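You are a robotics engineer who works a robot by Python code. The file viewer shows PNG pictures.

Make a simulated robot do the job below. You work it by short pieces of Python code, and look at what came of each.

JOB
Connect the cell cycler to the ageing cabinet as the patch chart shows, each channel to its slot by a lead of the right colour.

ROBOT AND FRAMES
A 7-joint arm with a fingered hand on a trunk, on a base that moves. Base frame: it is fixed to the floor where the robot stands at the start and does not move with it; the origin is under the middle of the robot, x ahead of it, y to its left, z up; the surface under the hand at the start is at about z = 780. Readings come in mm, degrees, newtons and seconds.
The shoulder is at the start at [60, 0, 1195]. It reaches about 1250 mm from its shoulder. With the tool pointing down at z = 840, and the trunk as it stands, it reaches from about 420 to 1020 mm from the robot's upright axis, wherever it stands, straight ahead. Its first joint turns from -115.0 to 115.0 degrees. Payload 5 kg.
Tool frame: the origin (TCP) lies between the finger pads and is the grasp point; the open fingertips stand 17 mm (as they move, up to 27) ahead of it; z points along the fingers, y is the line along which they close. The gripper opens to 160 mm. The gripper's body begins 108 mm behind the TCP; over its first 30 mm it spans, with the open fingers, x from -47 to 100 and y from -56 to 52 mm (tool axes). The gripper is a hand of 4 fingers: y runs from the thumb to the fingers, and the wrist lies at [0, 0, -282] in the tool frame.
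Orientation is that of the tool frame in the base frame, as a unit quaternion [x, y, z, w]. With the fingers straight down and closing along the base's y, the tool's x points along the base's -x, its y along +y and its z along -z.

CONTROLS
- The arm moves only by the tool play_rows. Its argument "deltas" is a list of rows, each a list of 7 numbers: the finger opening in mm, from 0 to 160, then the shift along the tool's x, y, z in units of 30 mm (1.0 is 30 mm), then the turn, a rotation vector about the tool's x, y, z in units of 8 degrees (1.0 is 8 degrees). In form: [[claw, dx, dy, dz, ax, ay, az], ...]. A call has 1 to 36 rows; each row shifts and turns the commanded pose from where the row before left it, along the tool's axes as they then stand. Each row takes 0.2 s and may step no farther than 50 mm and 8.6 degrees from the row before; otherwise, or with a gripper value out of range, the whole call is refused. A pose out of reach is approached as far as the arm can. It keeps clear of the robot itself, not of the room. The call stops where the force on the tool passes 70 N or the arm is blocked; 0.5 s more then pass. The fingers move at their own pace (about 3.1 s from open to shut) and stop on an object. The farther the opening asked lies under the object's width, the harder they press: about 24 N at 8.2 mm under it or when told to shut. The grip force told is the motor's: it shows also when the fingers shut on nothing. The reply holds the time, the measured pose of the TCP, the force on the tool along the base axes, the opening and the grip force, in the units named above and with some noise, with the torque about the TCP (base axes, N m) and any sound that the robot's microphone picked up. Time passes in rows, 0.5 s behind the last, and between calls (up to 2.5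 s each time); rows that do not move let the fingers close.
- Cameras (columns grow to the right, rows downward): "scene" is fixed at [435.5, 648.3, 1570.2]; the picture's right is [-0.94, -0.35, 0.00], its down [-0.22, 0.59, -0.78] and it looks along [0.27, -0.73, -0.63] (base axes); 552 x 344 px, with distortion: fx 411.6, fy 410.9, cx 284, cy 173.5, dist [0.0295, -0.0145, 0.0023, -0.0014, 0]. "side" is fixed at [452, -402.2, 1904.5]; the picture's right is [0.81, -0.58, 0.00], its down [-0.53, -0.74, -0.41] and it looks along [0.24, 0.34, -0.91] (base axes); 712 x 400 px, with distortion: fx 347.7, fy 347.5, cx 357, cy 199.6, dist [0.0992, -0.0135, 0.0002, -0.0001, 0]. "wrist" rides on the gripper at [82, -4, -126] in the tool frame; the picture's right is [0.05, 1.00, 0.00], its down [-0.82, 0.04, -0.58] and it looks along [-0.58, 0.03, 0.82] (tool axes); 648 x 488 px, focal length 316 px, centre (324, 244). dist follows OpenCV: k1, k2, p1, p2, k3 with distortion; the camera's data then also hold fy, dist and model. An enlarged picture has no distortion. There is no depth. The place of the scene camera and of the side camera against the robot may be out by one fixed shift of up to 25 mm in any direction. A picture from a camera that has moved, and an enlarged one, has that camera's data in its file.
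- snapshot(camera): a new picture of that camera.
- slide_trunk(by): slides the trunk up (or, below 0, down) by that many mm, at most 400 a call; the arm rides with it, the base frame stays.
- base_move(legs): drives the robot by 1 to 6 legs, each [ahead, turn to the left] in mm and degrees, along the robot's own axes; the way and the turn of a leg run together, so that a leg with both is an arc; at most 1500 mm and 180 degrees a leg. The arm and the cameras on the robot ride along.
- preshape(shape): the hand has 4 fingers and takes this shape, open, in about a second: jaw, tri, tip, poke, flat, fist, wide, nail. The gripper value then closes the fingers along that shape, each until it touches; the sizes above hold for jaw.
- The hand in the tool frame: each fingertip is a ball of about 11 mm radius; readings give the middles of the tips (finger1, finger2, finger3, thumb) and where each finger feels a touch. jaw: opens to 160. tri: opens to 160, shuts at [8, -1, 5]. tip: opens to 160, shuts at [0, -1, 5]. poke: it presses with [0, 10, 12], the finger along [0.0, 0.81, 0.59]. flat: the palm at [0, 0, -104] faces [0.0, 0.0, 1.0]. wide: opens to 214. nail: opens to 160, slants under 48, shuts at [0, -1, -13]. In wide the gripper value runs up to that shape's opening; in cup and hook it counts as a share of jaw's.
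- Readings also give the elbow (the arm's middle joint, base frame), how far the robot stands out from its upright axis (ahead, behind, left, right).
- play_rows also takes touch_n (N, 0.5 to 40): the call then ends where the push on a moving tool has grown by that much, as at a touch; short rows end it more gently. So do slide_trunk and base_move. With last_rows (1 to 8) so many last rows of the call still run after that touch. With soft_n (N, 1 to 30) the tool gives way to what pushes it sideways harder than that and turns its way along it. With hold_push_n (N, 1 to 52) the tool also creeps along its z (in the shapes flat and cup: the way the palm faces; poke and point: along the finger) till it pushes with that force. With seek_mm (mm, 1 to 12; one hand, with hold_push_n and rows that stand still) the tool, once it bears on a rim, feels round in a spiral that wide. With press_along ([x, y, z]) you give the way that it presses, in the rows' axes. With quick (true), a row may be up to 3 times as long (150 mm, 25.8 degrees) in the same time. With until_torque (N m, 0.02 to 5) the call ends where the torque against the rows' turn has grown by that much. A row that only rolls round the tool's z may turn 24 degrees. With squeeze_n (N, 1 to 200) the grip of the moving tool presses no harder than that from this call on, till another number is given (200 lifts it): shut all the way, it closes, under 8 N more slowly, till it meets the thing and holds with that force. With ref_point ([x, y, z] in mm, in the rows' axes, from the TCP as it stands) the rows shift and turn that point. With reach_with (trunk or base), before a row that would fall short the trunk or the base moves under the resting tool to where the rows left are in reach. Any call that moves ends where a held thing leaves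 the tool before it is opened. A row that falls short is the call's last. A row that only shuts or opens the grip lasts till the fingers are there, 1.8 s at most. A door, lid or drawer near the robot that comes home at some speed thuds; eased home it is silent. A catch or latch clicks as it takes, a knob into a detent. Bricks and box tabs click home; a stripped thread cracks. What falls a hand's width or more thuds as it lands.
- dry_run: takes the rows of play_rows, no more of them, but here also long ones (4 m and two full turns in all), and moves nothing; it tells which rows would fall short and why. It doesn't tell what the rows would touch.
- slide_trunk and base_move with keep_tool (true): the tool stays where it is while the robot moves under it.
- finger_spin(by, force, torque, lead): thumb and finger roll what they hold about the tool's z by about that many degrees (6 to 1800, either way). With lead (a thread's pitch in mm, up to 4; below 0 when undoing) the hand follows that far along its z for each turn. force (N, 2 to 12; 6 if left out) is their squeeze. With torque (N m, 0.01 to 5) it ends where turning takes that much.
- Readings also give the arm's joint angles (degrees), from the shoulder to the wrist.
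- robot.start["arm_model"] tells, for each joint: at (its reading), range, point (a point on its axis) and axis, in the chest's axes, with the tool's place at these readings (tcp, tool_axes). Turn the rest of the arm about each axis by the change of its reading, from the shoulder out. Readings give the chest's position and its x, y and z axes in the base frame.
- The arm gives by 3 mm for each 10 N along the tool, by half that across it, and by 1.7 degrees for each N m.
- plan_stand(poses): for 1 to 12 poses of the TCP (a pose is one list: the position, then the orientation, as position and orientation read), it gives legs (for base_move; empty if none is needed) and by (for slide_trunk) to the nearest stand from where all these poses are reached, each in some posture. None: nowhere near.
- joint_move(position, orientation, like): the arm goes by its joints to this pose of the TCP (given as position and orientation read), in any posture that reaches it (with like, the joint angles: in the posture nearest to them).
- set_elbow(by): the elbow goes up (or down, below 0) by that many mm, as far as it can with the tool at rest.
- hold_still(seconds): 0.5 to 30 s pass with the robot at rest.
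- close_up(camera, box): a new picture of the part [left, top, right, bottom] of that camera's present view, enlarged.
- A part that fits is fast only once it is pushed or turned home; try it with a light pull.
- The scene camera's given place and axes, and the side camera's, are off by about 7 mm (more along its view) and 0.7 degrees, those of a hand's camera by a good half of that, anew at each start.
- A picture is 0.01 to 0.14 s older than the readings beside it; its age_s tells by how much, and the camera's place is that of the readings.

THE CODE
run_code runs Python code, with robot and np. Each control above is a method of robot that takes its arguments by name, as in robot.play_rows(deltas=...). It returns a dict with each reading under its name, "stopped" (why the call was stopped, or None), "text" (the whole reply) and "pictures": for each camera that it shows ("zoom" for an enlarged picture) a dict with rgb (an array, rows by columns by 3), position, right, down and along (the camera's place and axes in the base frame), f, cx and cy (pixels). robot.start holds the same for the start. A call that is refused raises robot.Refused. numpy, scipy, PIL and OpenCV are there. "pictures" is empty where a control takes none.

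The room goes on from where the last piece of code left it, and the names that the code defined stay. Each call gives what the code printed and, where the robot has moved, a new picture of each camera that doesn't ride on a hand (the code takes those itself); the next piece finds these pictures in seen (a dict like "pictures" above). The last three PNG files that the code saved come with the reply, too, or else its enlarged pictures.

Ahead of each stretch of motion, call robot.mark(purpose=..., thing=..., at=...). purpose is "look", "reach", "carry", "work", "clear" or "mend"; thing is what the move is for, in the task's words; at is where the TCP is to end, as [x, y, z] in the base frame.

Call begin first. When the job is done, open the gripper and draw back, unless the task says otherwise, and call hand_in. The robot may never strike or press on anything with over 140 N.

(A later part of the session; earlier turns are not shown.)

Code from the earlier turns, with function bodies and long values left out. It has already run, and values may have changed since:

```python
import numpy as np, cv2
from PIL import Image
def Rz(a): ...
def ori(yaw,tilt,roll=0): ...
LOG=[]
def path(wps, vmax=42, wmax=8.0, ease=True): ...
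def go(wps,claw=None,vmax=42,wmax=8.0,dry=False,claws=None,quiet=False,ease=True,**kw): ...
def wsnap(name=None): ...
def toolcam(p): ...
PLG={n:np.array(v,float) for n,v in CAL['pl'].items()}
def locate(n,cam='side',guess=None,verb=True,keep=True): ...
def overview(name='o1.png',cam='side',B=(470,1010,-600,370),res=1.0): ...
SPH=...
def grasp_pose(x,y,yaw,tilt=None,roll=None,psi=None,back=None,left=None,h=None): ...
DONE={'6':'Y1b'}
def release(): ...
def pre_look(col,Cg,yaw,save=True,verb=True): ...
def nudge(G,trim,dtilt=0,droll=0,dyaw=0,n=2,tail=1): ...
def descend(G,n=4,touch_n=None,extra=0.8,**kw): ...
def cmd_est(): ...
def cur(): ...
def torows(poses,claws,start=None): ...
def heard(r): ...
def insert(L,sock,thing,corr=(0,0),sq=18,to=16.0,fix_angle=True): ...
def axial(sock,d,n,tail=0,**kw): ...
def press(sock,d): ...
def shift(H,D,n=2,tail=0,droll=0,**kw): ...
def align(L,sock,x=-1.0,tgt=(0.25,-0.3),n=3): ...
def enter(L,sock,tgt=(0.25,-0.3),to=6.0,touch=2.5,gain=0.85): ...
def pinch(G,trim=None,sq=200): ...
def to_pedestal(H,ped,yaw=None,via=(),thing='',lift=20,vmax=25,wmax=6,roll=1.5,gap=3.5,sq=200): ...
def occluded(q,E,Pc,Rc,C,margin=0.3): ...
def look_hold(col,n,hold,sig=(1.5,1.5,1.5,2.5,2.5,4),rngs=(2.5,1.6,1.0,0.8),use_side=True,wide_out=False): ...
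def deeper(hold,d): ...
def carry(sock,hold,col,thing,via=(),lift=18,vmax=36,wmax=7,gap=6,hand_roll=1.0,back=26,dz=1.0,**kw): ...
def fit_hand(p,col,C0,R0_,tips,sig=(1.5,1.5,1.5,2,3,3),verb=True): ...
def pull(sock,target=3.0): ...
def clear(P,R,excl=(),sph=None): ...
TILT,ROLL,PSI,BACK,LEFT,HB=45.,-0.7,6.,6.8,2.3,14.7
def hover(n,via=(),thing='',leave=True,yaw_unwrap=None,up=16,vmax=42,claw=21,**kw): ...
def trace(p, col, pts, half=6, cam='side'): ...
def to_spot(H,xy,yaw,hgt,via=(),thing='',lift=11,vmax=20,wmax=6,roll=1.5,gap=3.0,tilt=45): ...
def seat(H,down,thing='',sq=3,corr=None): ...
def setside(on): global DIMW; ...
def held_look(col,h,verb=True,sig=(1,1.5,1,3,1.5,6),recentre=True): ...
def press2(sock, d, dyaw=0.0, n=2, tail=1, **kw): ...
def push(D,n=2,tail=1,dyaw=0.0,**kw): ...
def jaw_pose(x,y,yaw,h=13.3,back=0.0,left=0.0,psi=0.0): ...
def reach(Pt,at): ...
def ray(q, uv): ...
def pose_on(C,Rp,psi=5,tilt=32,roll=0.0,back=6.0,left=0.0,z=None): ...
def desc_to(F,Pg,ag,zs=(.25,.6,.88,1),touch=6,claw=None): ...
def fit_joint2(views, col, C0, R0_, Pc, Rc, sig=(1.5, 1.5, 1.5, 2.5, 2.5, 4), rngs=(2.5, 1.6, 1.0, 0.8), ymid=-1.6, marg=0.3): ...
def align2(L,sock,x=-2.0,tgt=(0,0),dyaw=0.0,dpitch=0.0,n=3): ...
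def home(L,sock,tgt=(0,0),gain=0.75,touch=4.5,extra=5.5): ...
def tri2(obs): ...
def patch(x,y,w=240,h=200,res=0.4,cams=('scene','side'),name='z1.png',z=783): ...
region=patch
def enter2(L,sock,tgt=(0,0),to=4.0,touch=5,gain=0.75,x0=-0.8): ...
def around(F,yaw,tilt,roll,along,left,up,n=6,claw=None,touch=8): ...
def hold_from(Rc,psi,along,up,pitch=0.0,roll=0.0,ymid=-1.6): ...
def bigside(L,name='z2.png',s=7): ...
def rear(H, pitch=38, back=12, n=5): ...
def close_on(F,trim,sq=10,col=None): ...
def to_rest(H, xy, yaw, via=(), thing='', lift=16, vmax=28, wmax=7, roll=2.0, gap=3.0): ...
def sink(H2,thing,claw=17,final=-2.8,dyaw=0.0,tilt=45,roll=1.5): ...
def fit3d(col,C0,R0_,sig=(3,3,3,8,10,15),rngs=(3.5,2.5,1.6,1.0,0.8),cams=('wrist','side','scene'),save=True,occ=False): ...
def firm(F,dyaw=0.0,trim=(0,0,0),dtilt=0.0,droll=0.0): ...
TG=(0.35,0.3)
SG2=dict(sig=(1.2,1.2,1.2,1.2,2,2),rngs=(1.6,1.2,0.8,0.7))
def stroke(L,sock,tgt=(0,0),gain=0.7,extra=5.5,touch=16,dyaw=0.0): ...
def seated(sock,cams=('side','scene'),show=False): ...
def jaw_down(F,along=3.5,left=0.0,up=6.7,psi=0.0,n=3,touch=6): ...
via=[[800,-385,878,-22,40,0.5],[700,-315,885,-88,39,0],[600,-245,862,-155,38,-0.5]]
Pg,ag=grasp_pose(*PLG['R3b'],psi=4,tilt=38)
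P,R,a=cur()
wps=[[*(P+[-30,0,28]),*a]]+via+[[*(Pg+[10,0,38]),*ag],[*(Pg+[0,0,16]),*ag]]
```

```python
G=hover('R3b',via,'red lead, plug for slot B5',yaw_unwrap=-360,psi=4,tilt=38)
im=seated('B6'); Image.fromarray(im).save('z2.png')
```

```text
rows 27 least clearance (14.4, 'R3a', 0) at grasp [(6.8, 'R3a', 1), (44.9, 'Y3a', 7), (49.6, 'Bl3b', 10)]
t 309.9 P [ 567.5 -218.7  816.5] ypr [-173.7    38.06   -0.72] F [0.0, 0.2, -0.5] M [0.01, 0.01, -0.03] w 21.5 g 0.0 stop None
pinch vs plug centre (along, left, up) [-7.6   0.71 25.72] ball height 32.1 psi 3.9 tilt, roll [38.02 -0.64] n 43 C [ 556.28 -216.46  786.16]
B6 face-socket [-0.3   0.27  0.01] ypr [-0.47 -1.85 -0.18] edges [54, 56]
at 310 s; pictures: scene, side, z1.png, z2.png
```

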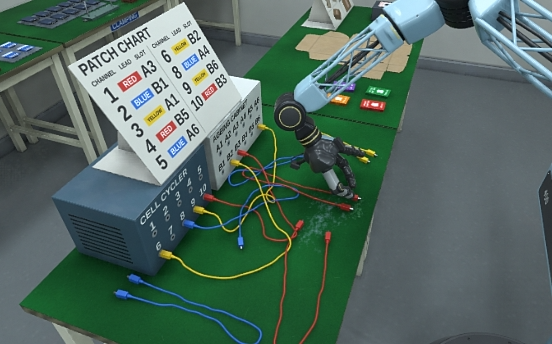

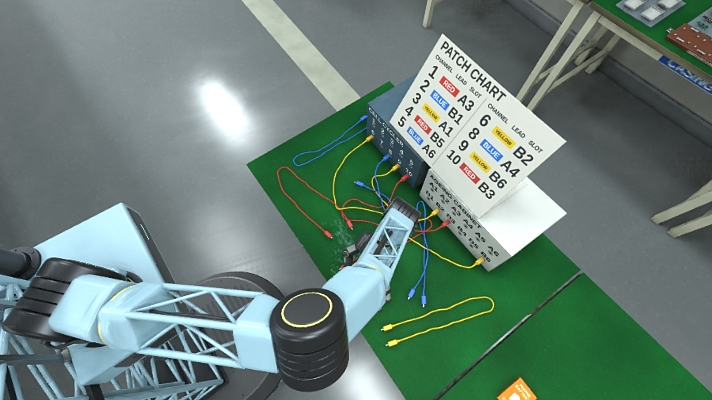

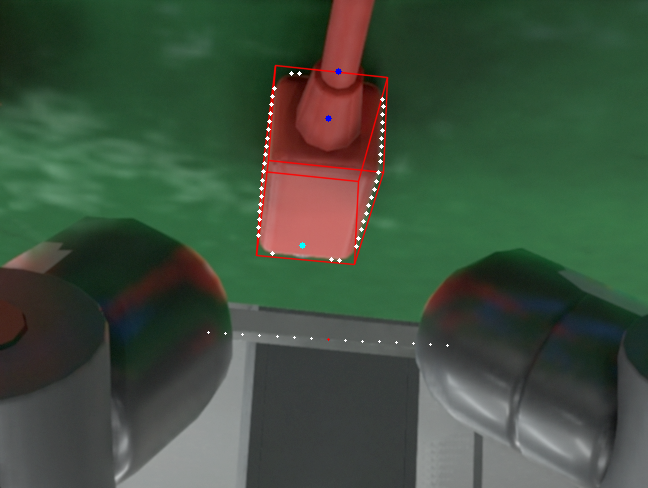

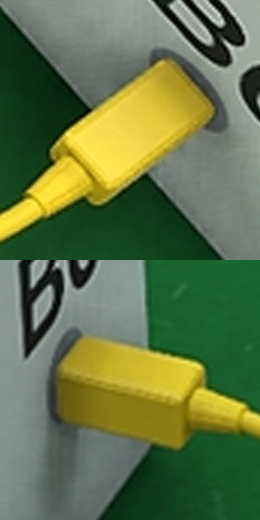

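```python
G=descend(G,n=4,extra=1.2)
```

```text
t 311.0 P [ 564.2 -219.7  799.1] ypr [-173.51   37.96   -0.53] F [-0.5, 0.5, 6.5] M [-0.09, -0.05, 0.0] w 21.8 g 0.0 stop None
shift [ -0.84  -1.65 -18.54] touch [[36.8, 122.8, -5.4], None, None, [8.2, -26.1, 18.2]]
pinch vs plug centre (along, left, up) [-4.42  3.08  7.84] ball height 14.2 psi 3.7 tilt, roll [38.08 -0.63] n 38 C [ 555.03 -215.48  785.75]
at 311 s; pictures: scene, side, z1.png
```

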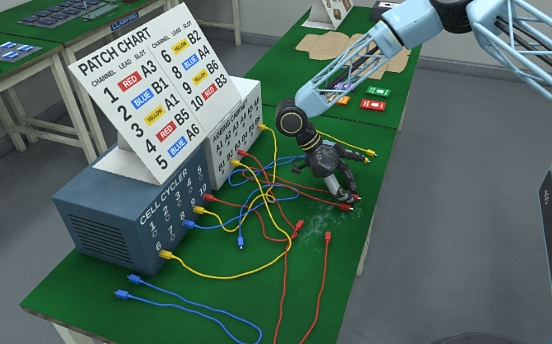

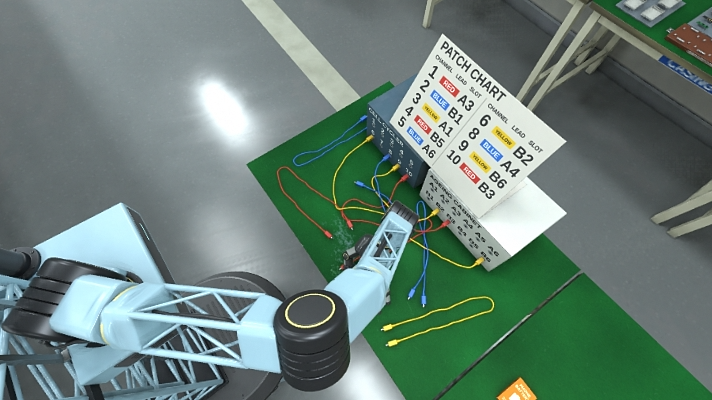

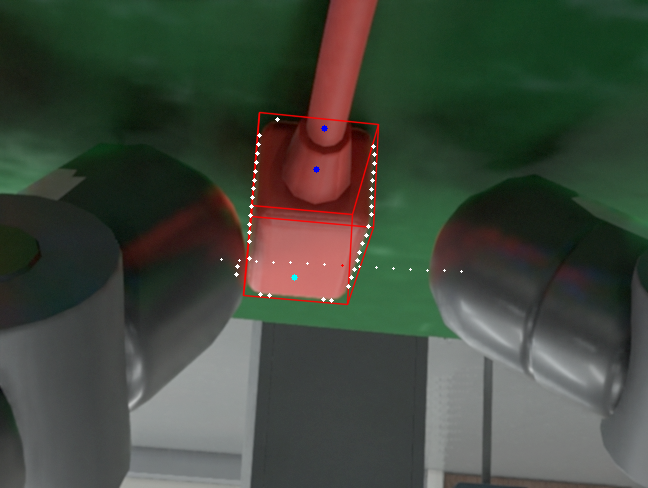

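```python
H=pinch(G,None,sq=10)
```

```text
t 312.3 P [ 564.  -219.8  800.8] ypr [-173.74   38.06   -0.83] F [-1.4, 3.7, 8.6] M [-0.02, -0.02, 0.01] w 8.0 g 10.6 stop None
[[29.8, 121.7, -13.2], [0.4, 10.4, 4.5], [-29.8, 120.4, -11.7], [-0.3, -20.9, 5.1]] [[35.9, 122.8, -5.3], [1.3, 3.3, 6.6], None, [4.7, -16.9, 13.8]]
held: pinch vs plug [-4.68  3.44  7.62] plug ypr [-178.84    0.1     6.98] psi 5.1 edge offsets thumb/finger 2.19 0.34 n 25
at 312 s; pictures: scene, side, z1.png
```

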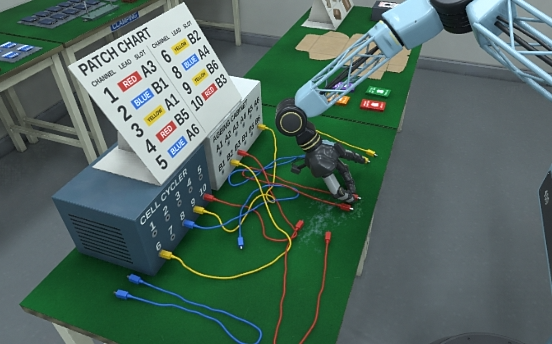

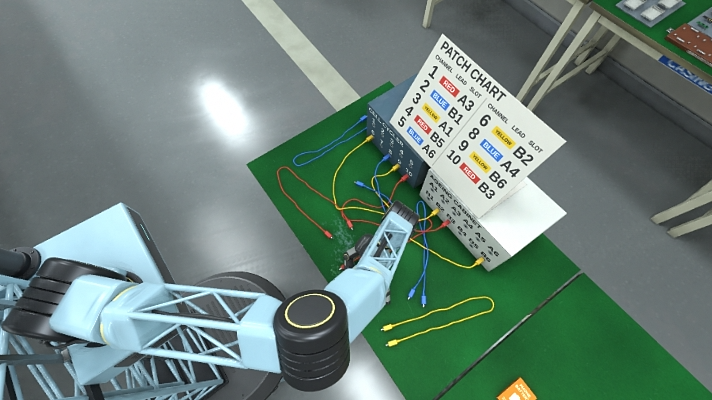

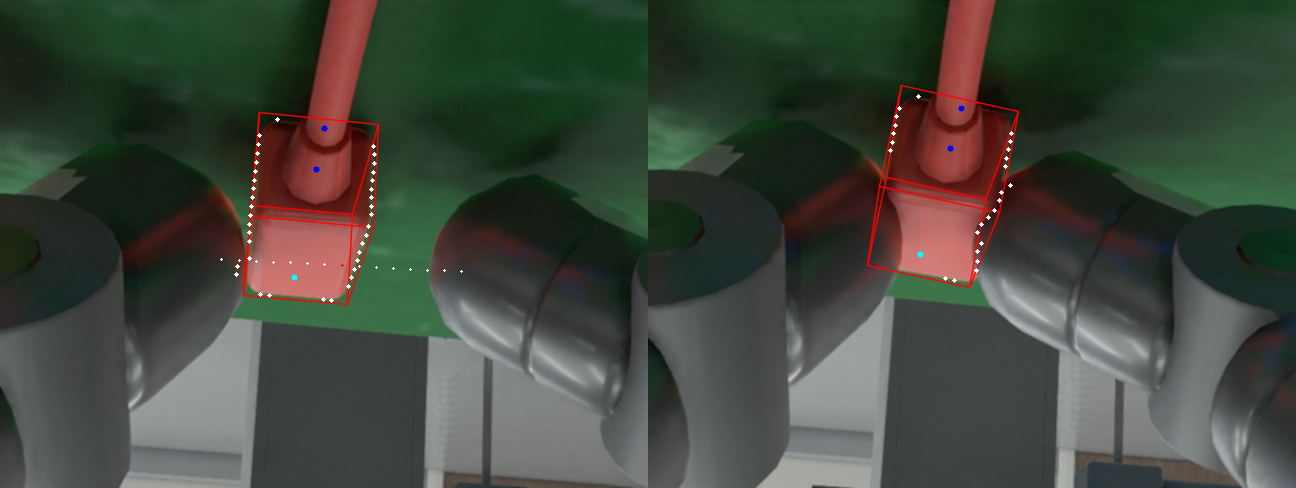

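```python
Fp=fit3d('R',[565.4,-169.2,786.3],Rz(177.5),sig=(2,2,0.7,3,0.5,0.5),cams=('wrist',))
```

```text
C [ 565.23 -169.71  785.98] ypr [177.35  -0.24  -0.26] edges [42] fit [ 0.15  0.51 -0.32 -0.15 -0.24 -0.26]
at 312 s; pictures: z1.png
```

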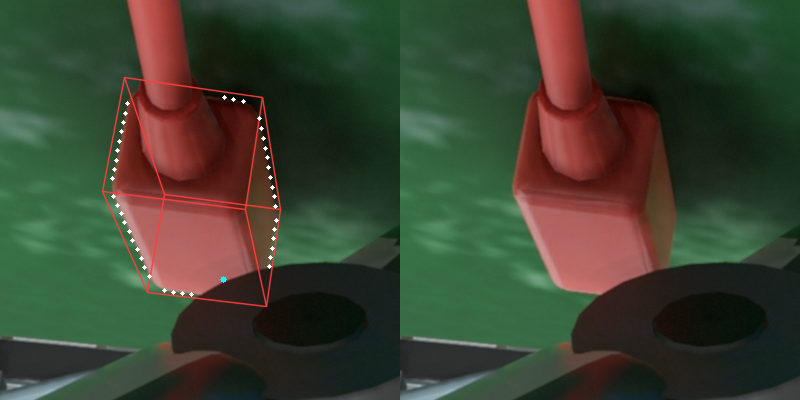

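```python
th='red lead, plug for slot B5'
H2=to_rest(H,[565.8,-169.7],-186,(),th,lift=17,vmax=20)
if H2:
    Image.fromarray(np.hstack([H2['im'],H2['raw']])).save('z2.png')
    if abs(H2['d'][2]-7.6)<2.5 and np.linalg.norm(H2['pt'][:2]-H2['xy'])<7: F=sink(H2,th)
```

```text
t 313.9 P [ 569.5 -173.3  812.3] ypr [179.03  37.07   2.14] F [-0.4, -0.6, 0.6] M [0.01, -0.04, -0.01] w 7.5 g 4.9 stop None
6 [ 567.67 -172.79  814.53] [[30.5, 100.6, 1.0], [-0.4, 13.5, 6.3], [-29.5, 102.2, 1.1], [-0.1, -19.0, 4.2]] [None, [0.5, 5.1, 7.1], None, [0.4, -8.5, 6.3]]
held: pinch vs plug [-4.45  3.02  8.  ] plug ypr [172.67   1.06   9.06] psi 6.4 edge offsets thumb/finger 2.46 0.82 n 18
pinch point [ 565.66 -170.4   799.15] error [-0.14 -0.7 ]
t 315.5 P [ 568.5 -170.1  808.9] ypr [179.23  44.91   1.43] F [-0.7, -0.1, 1.2] M [-0.05, -0.03, 0.04] w 15.8 g 0.1 stop None
[[30.5, 102.4, 0.4], [-0.1, 17.4, 7.3], [-30.9, 103.3, 0.5], [0.2, -22.8, 4.3]] [[36.8, 103.6, 7.0], None, None, None]
C [ 559.6  -168.7   798.03] ypr [172.32  -0.55   0.11] edges [37] fit [ 0.78 -0.2  -1.41 -0.35 -0.55  0.11]
pinch vs plug [-3.77  0.54  5.06] psi 7.0
at 315 s; pictures: scene, side, z2.png, z1.png
```

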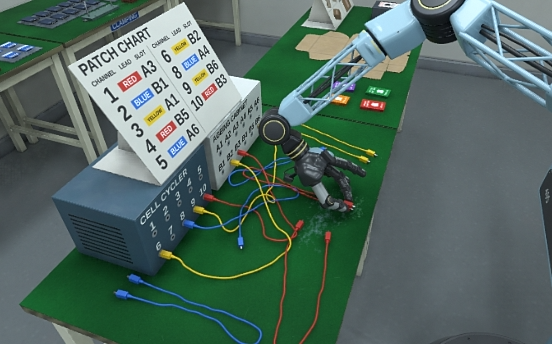

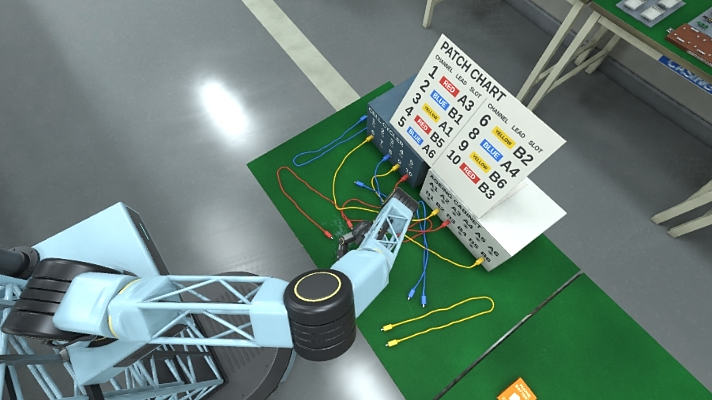

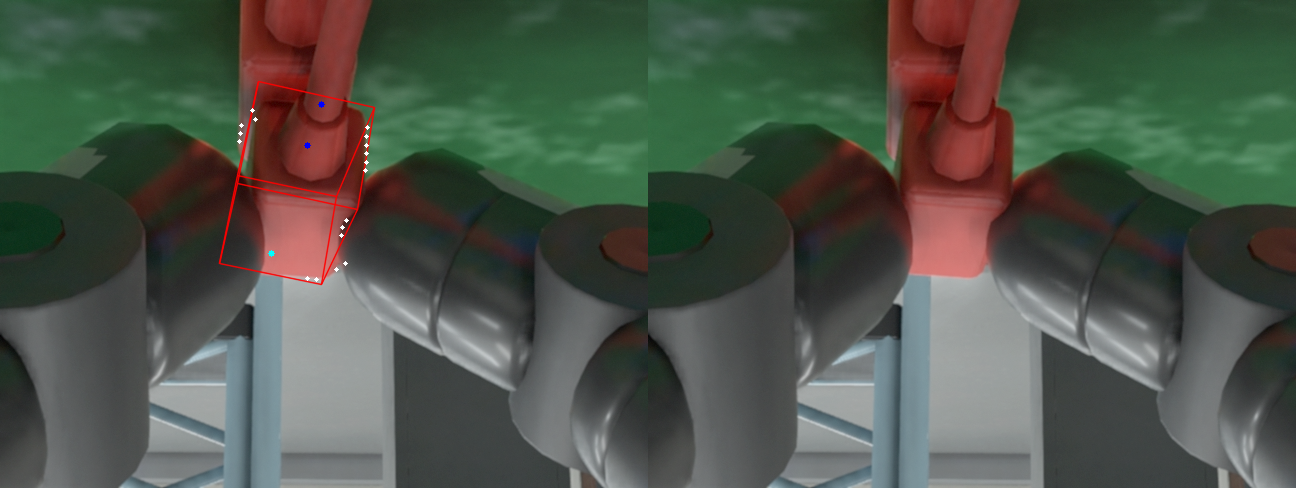

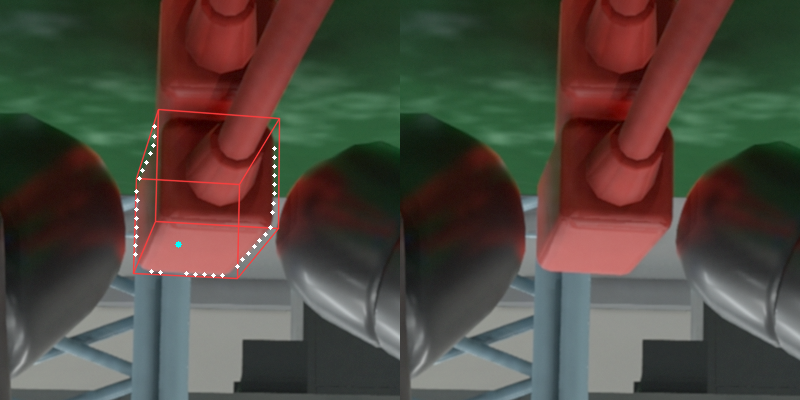

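```python
hold=firm(F,0,(-3.2,0,-1.6),droll=1.0); print(cur()[2])
```

```text
t 316.8 P [ 568.8 -170.   808.6] ypr [179.23  44.91   1.43] F [-0.1, 0.3, 0.4] M [0.0, 0.0, 0.0] w 8.7 g 24.3 stop None
[[30.6, 109.0, -2.4], [0.2, 12.1, 6.0], [-30.2, 107.7, -3.3], [0.1, -16.9, 3.0]] [None, [-0.3, 5.7, 5.8], None, [-1.1, -8.3, 4.1]]
[-180.77   44.91    1.43]
at 317 s; pictures: scene, side, z2.png
```

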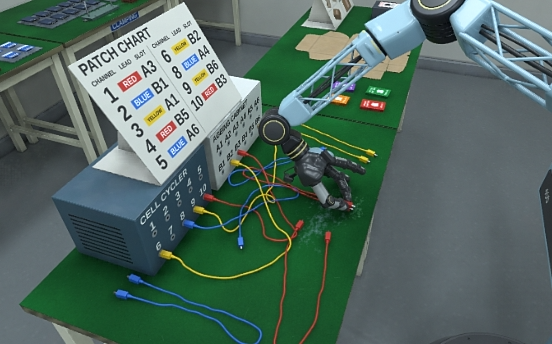

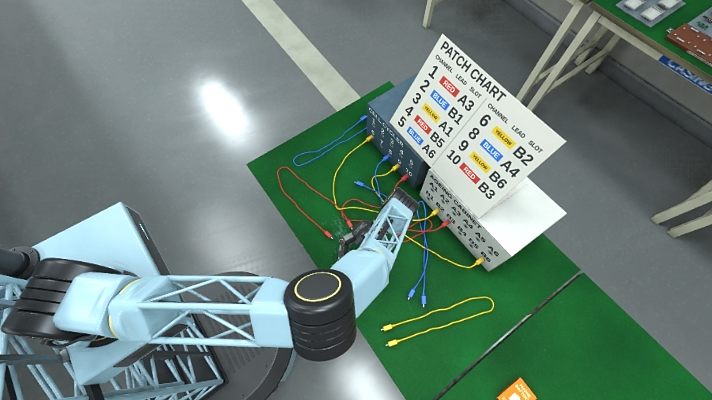

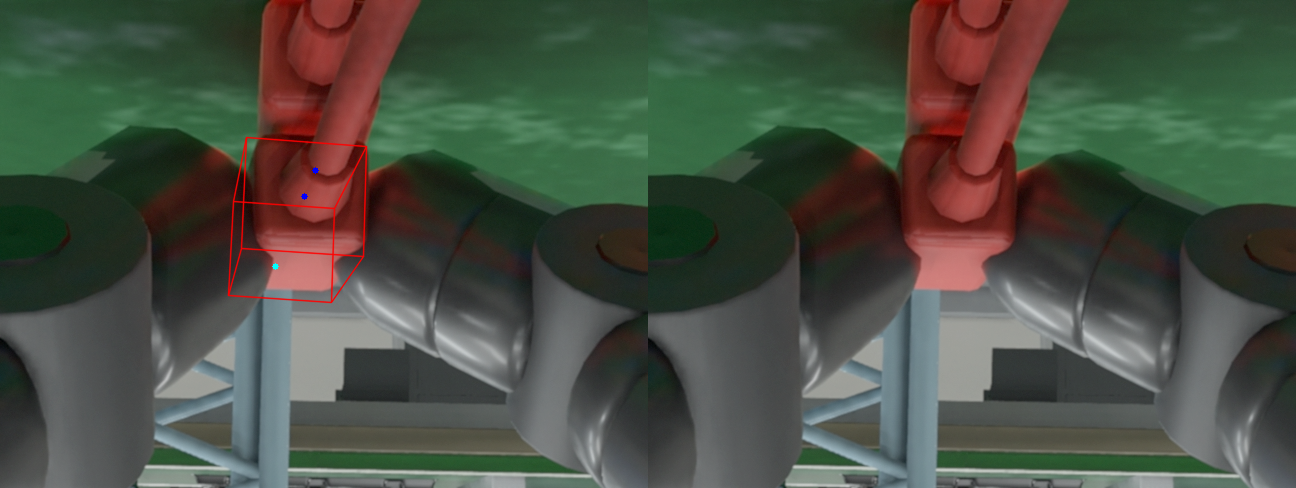

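```python
wp=wsnap(); Pc,Rc=toolcam(wp)
hold1=hold_from(Rc,5.5,-4.0,4.3,0.0,1.0,ymid=-2.0)
via=[[625,-225,862,-148,45,1.4],[705,-315,872,-88,45,1.3],[805,-356,853,-18,45,1.1]]
L=carry('B5',hold1,'R','red lead, plug to slot B5',via,lift=22,gap=7,back=20,sig=(2,2,2,3,3,4))
if L: bigside(L)
```

```text
rows 30 target [ 893.15 -360.24  831.85] [ 5.88 44.98  1.  ]
t 323.3 P [ 894.4 -362.5  830.8] ypr [ 6.19 44.56  1.18] F [0.0, 0.7, -0.2] M [0.0, 0.0, -0.02] w 8.7 g 24.1 stop None
[[29.5, 95.1, 4.3], [0.2, 12.1, 6.0], [-29.8, 93.9, 4.2], [0.1, -16.9, 3.0]] [None, [-0.2, 5.1, 4.3], None, [0.1, -7.7, 4.2]]
sockets ['A4', 'A5'] ['A4', 'A5', 'A6', 'B4', 'B5'] edges [10, 10] fit [-1.26 -0.3   0.44 -1.68 -1.17 -3.5 ]
plug ypr [-1.12 -0.81 -2.78] hand [ 6.07 44.65  1.11] pinch vs plug [-2.67 -0.02  3.92] TIP-SOCKET [-7.13 -2.64  1.46] sd 0.39 0.25
at 323 s; pictures: scene, side, z1.png, z2.png
```

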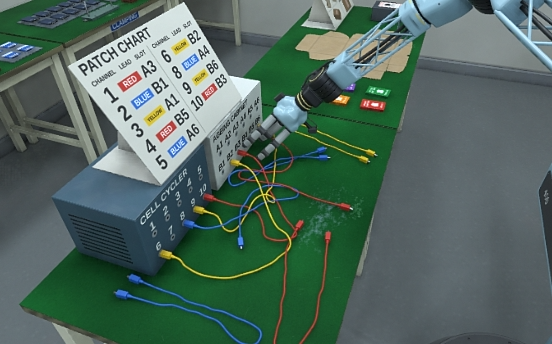

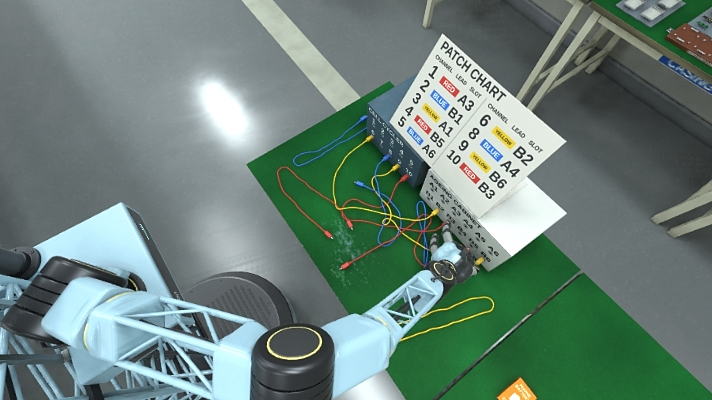

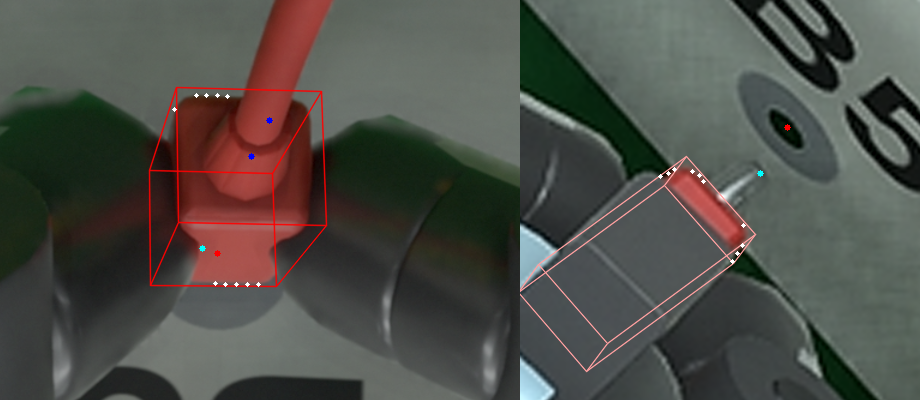

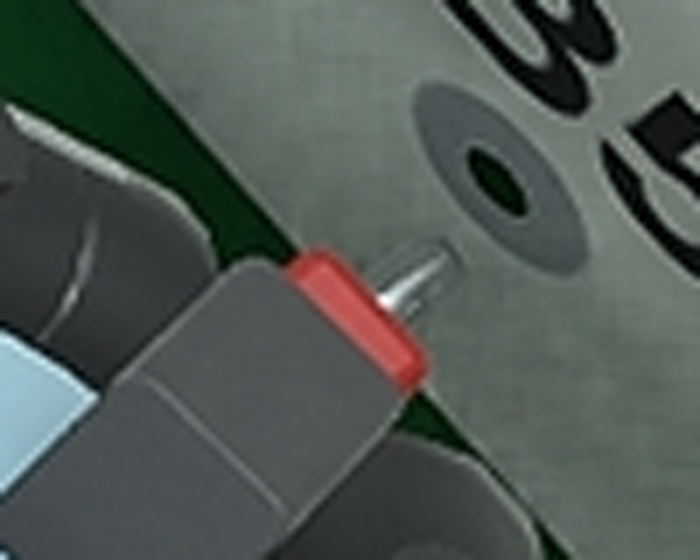

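```python
robot.mark(purpose='work',thing='red plug into slot B5',at=[float(x) for x in L['Pc']+[17,2,-1]])
align2(L,'B5',x=-3,tgt=TG,dyaw=3.0,n=2)
L=look_hold('R','B5',L['hold'],**SG2); bigside(L)
```

```text
t 324.1 P [ 897.6 -361.4  829.4] ypr [ 8.87 44.62  1.07] F [0.6, 0.0, -0.7] M [0.02, 0.01, 0.0] w 8.7 g 24.1 stop None
sockets ['A4', 'A5'] ['A4', 'A5', 'A6', 'B4', 'B5'] edges [10, 13] fit [-0.16  0.02  0.05 -0.03 -0.18 -0.54]
plug ypr [ 1.69 -0.99 -3.38] hand [ 8.9  44.65  1.05] pinch vs plug [-2.5  -0.08  3.88] TIP-SOCKET [-3.53 -0.06 -0.37] sd 0.36 0.22
at 324 s; pictures: scene, side, z1.png, z2.png
```

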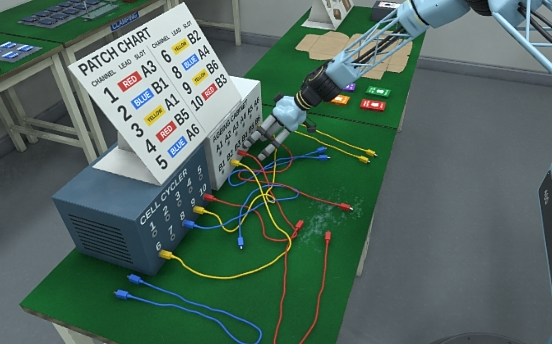

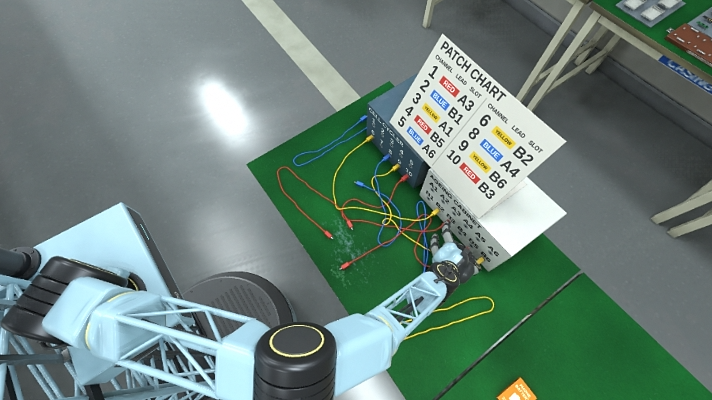

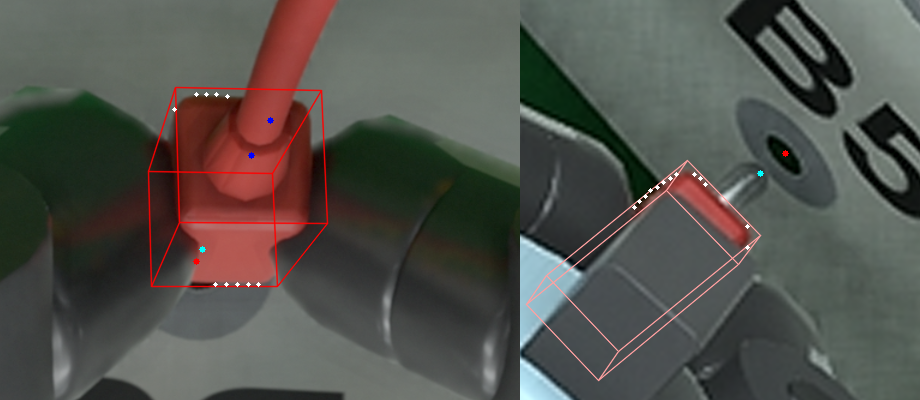

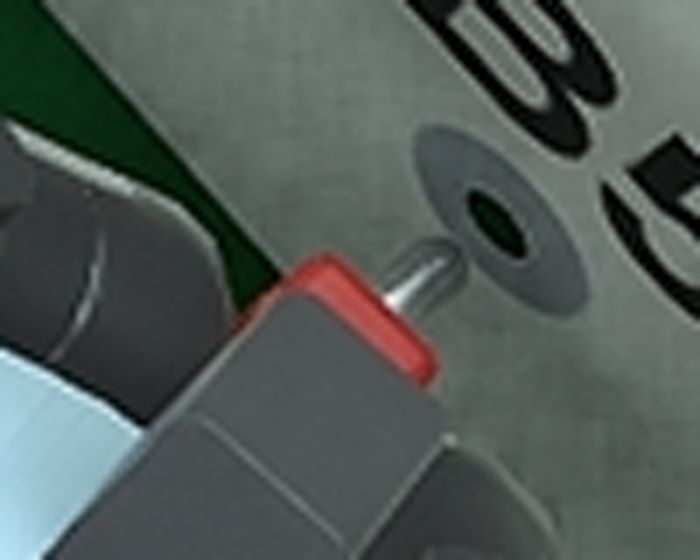

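```python
r=stroke(L,'B5',tgt=TG)
if heard(r): print('pull',pull('B5',4.0))
L2=look_hold('R','B5',L['hold'],**SG2); bigside(L2)
```

```text
t 326.4 P [ 911.5 -360.4  830.9] ypr [ 8.87 44.52  1.08] F [-11.3, -1.3, 0.0] M [0.02, 0.1, -0.06] w 8.8 g 24.2 stop None
['heard: snap'] [None, [-0.4, 4.8, 5.3], None, [-1.3, -7.9, 5.0]]
t 327.5 P [ 909.9 -361.1  829.3] ypr [ 8.58 44.76  0.94] F [7.0, -2.2, -0.4] M [-0.03, -0.01, -0.07] w 8.5 g 24.0 stop None
[] [5.84, -2.36, -0.25] [None, [0.2, 5.5, 5.1], None, [-0.3, -8.2, 5.1]]
pull 5.84
sockets ['A4', 'A5'] ['A4', 'A5', 'A6', 'B4'] edges [9, 7] fit [ 0.58 -0.15 -0.16 -0.32 -0.56 -0.54]
plug ypr [ 1.2  -1.73 -3.98] hand [ 8.7  44.8   0.97] pinch vs plug [-3.04  0.02  4.07] TIP-SOCKET [9.34 0.38 0.7 ] sd 0.51 0.23
at 328 s; pictures: scene, side, z1.png, z2.png
```

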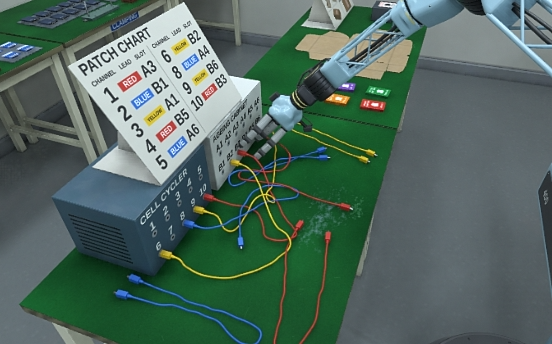

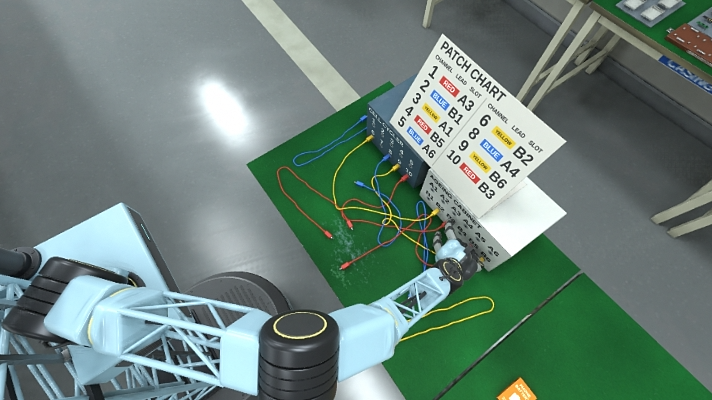

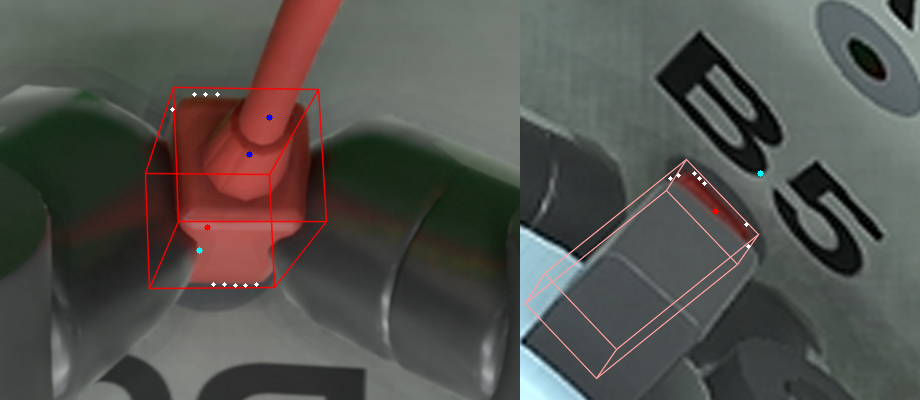

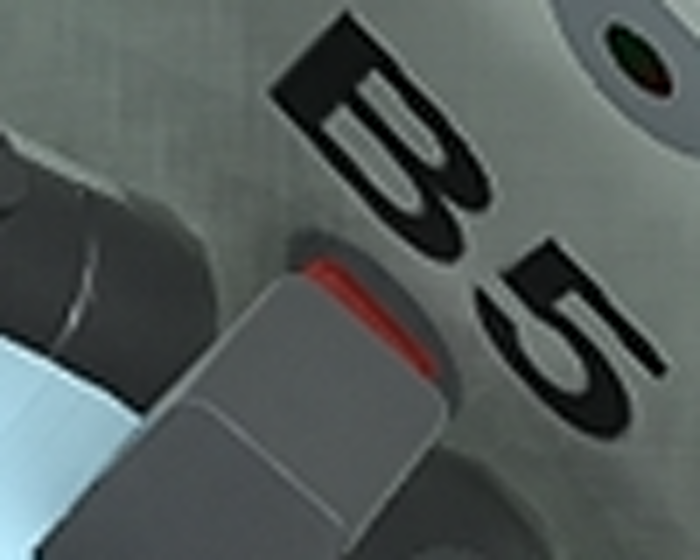

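```python
release(); DONE['B5']='R3b'; PLG.pop('R3b')
for n in ['R3a','R1a','R1b','Bl2a']: locate(n)
for n in ['Bl3a','Bl3b','Y3a','Y3b']: locate(n,cam='scene')
im=overview('o1.png','side'); im=overview('o2.png','scene'); region(800,-270,w=330,h=280,name='z1.png')
```

```text
t 329.5 P [ 909.  -361.5  829.6] ypr [ 8.68 44.76  0.89] F [0.7, -0.5, -1.4] M [-0.06, -0.06, 0.02] w 23.0 g 0.0 stop None
R3a side [ 565.68 -171.32  176.97] moved [ 1.06 -0.08 -0.57] n 55 res 0.05
R1a side [660.98 -61.39 -97.89] moved [-0.08  0.05  0.19] n 52 res 0.14
R1b side [579.86 -49.45 -78.81] moved [ 0.02 -0.06 -0.17] n 54 res 0.16
Bl2a side [780.79  44.55 119.83] moved [0.   0.16 0.24] n 56 res 0.1
Bl3a scene [ 704.1  -402.09 -128.74] moved [-0.07 -0.11  0.64] n 55 res 0.1
Bl3b scene [ 685.98 -365.2  -159.1 ] moved [-0.58 -0.39  0.33] n 56 res 0.08
Y3a scene [ 563.55 -400.01  161.68] moved [-0.07 -0.19 -0.02] n 58 res 0.17
Y3b scene [ 549.85 -441.7   161.49] moved [-0.02 -0.01 -0.16] n 57 res 0.15
at 329 s; pictures: scene, side, o1.png, o2.png, z1.png
```

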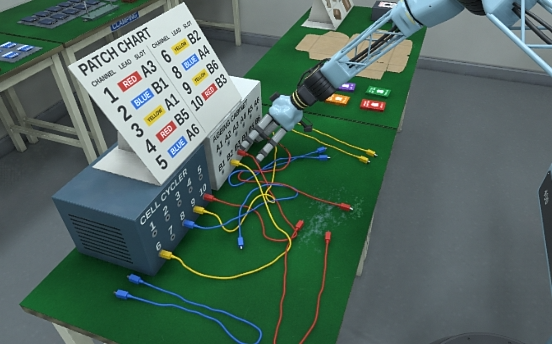

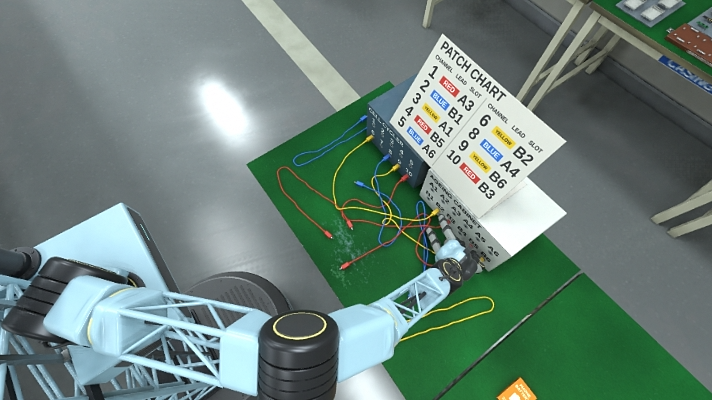

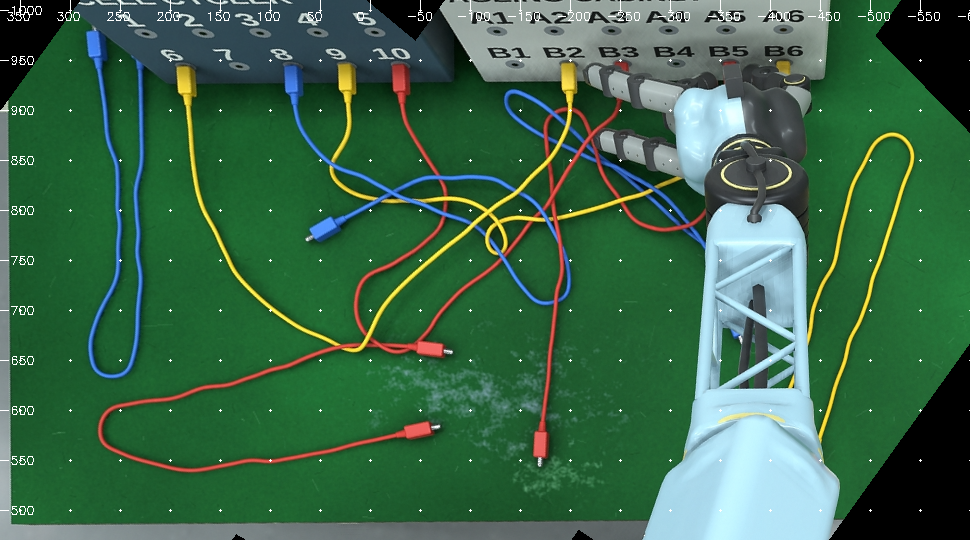

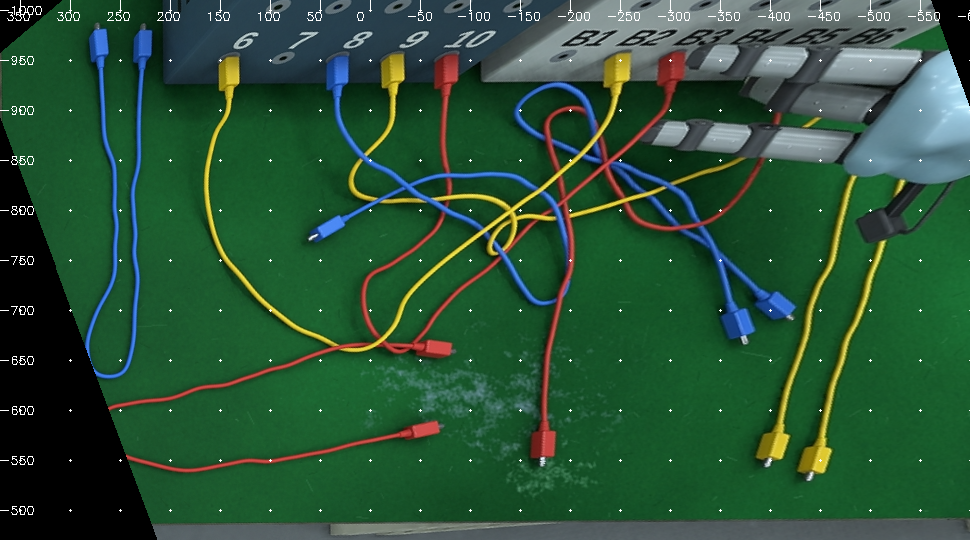

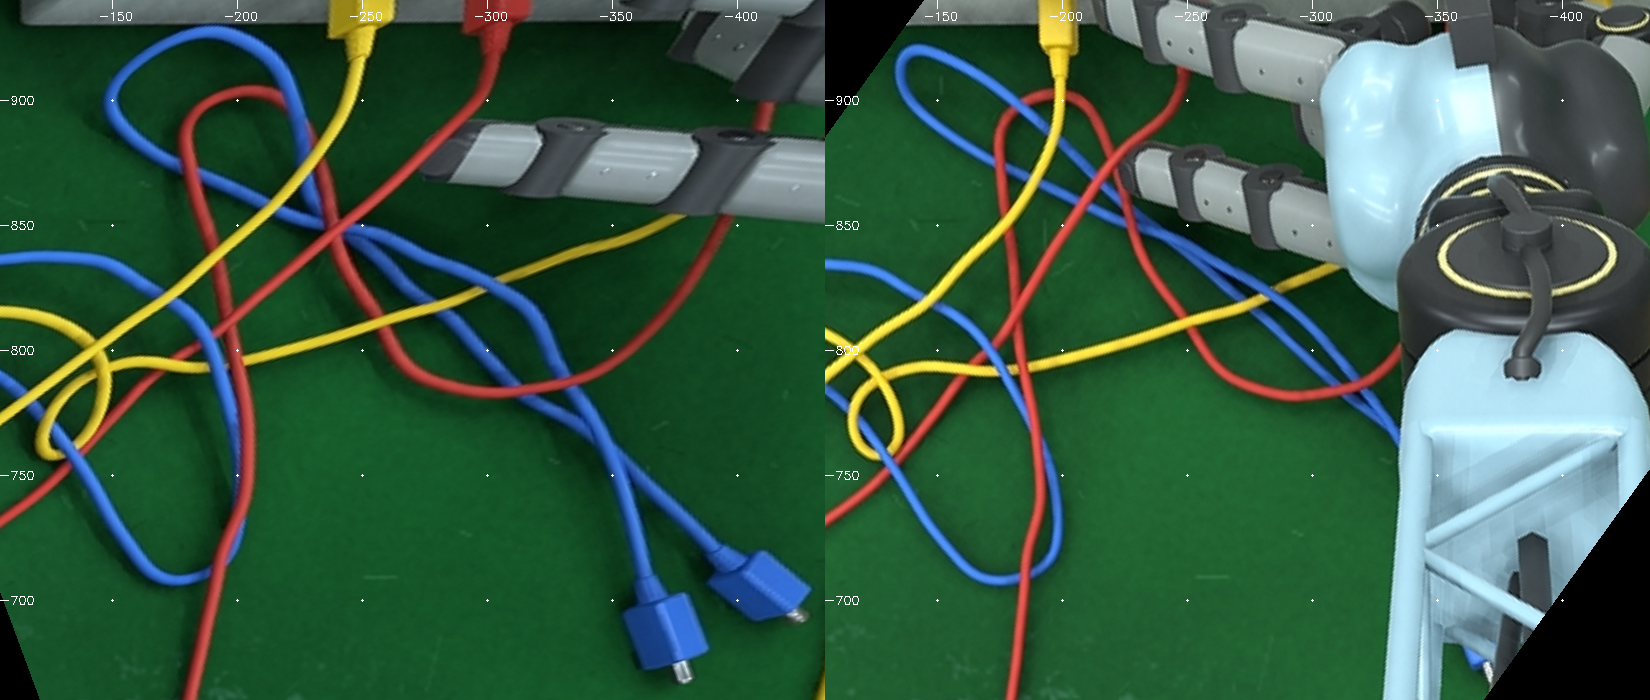

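```python
for n in ('Bl3a','Bl3b'):
    for psi in (-2,4,9):
        Pg,ag=grasp_pose(*PLG[n],psi=psi,tilt=37,left=1.5); R_=ori(*ag); print(n,psi,Pg,ag,clear(Pg,R_,[n]),'f1',Pg+R_@[30,124,-14])
region(760,-440,w=200,h=240,name='z1.png',cams=('scene',))
```

```text
Bl3a -2 [ 712.43 -396.25  799.81] [-130.74   37.     -0.7 ] [(-0.1, 'Bl3b', 0), (56.5, 'B6', 10), (65.2, 'B6', 10)] f1 [ 827.45 -452.58  791.43]
Bl3a 4 [ 712.26 -395.96  799.81] [-124.74   37.     -0.7 ] [(1.0, 'Bl3b', 0), (51.6, 'B6', 10), (61.0, 'B6', 10)] f1 [ 832.54 -439.95  791.43]
Bl3a 9 [ 712.1  -395.73  799.81] [-119.74   37.     -0.7 ] [(2.1, 'Bl3b', 0), (49.9, 'B6', 10), (59.4, 'B5', 12)] f1 [ 835.75 -429.07  791.43]
Bl3b -2 [ 696.12 -364.38  799.81] [-161.1   37.    -0.7] [(-3.7, 'Bl3a', 3), (60.6, 'B5', 14), (66.6, 'B5', 14)] f1 [ 766.9  -471.11  791.43]
Bl3b 4 [ 696.13 -364.04  799.81] [-155.1   37.    -0.7] [(-4.9, 'Bl3a', 3), (63.7, 'B3', 14), (70.2, 'B3', 14)] f1 [ 777.68 -462.79  791.43]
Bl3b 9 [ 696.1  -363.75  799.81] [-150.1   37.    -0.7] [(-5.6, 'Bl3a', 3), (64.3, 'B3', 14), (71.8, 'B3', 14)] f1 [ 785.95 -455.02  791.43]
at 329 s; pictures: z1.png
```

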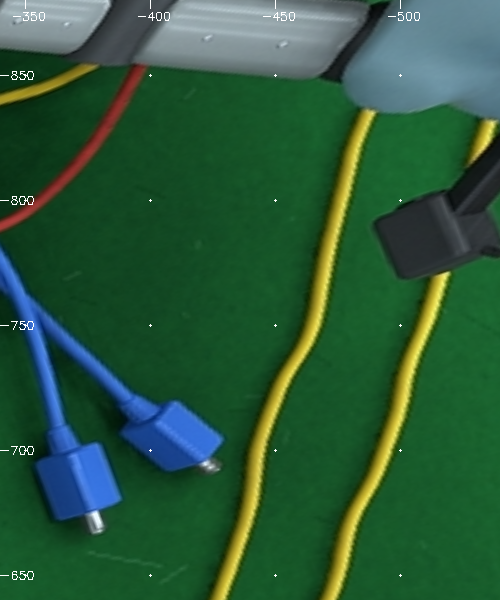

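```python
def preview(n,via,yaw_unwrap=0,leave=True,**kw):
    Pg,ag=grasp_pose(*PLG[n],**kw); ag[0]+=yaw_unwrap; P,R,a=cur(); f=Rz(ag[0])[:,0]; Ph=Pg+[0,0,16]-2*f
    wps=([[*(P+[-30,0,28]),*a]] if leave else [])+[list(v) for v in via]+[[*(Ph+[0,0,22]-10*f),*ag],[*Ph,*ag]]
    cl=[clear(p_,R_,[n])[0] for p_,R_ in path(wps)]; return min(cl[2:-2]),len(cl)
via=[[805,-378,875,-15,43,0.5],[745,-388,866,-75,39,0]]
c=preview('Bl3a',via,psi=5,tilt=37); print(c)
if c[0][0]>15: G=hover('Bl3a',via,'blue lead, plug for slot A6',psi=5,tilt=37,claw=19.5)
```

```text
((26.2, 'B5', 8), 21)
rows 21 least clearance (10.3, 'Bl3b', 0) at grasp [(1.9, 'Bl3b', 0), (50.5, 'B6', 10), (60.0, 'B6', 10)]
t 334.2 P [ 713.4 -396.6  814.8] ypr [-123.56   36.7    -0.94] F [0.0, 0.5, 0.1] M [-0.02, -0.01, -0.01] w 19.0 g 0.0 stop None
pinch vs plug centre (along, left, up) [-5.84  2.21 24.19] ball height 30.5 psi 5.5 tilt, roll [36.87 -0.93] n 44 C [ 703.5  -400.65  786.16]
at 334 s; pictures: scene, side, z1.png
```

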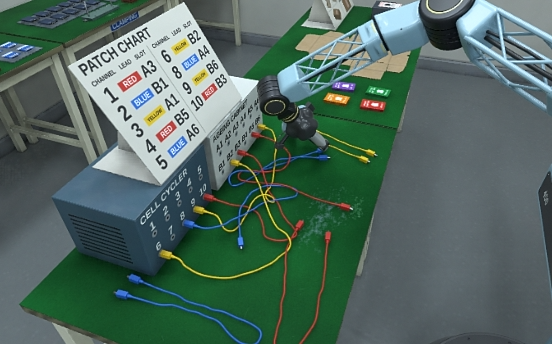

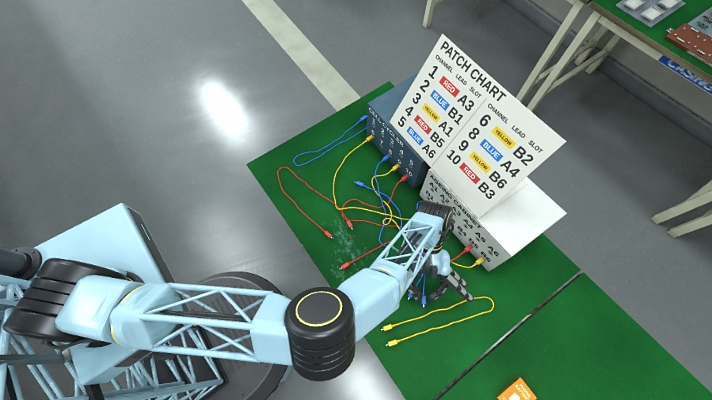

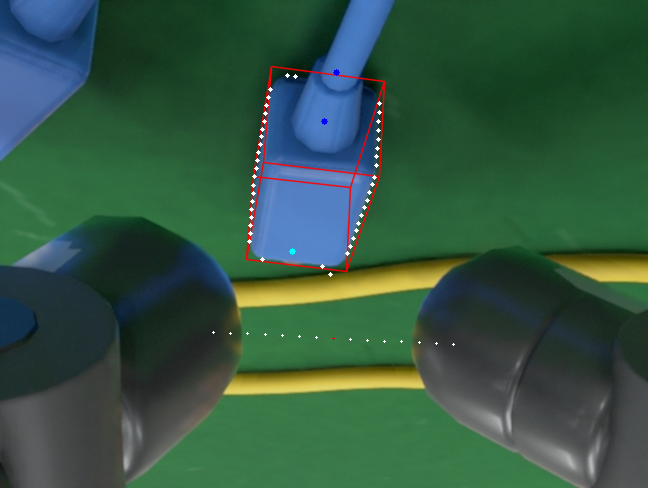

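```python
G=descend(G,n=4,extra=1.3,left=1.5,back=7.5)
```

```text
t 335.5 P [ 713.3 -393.9  800.2] ypr [-124.07   36.97   -0.5 ] F [0.2, -2.0, 2.4] M [0.04, 0.05, 0.02] w 18.9 g 0.2 stop None
shift [  0.48   1.66 -17.13] touch [None, None, None, [8.7, -32.0, 2.4]]
pinch vs plug centre (along, left, up) [-8.57  0.62  8.4 ] ball height 14.8 psi 5.0 tilt, roll [37.08 -0.53] n 40 C [ 704.83 -401.29  786.31]
at 336 s; pictures: scene, side, z1.png
```

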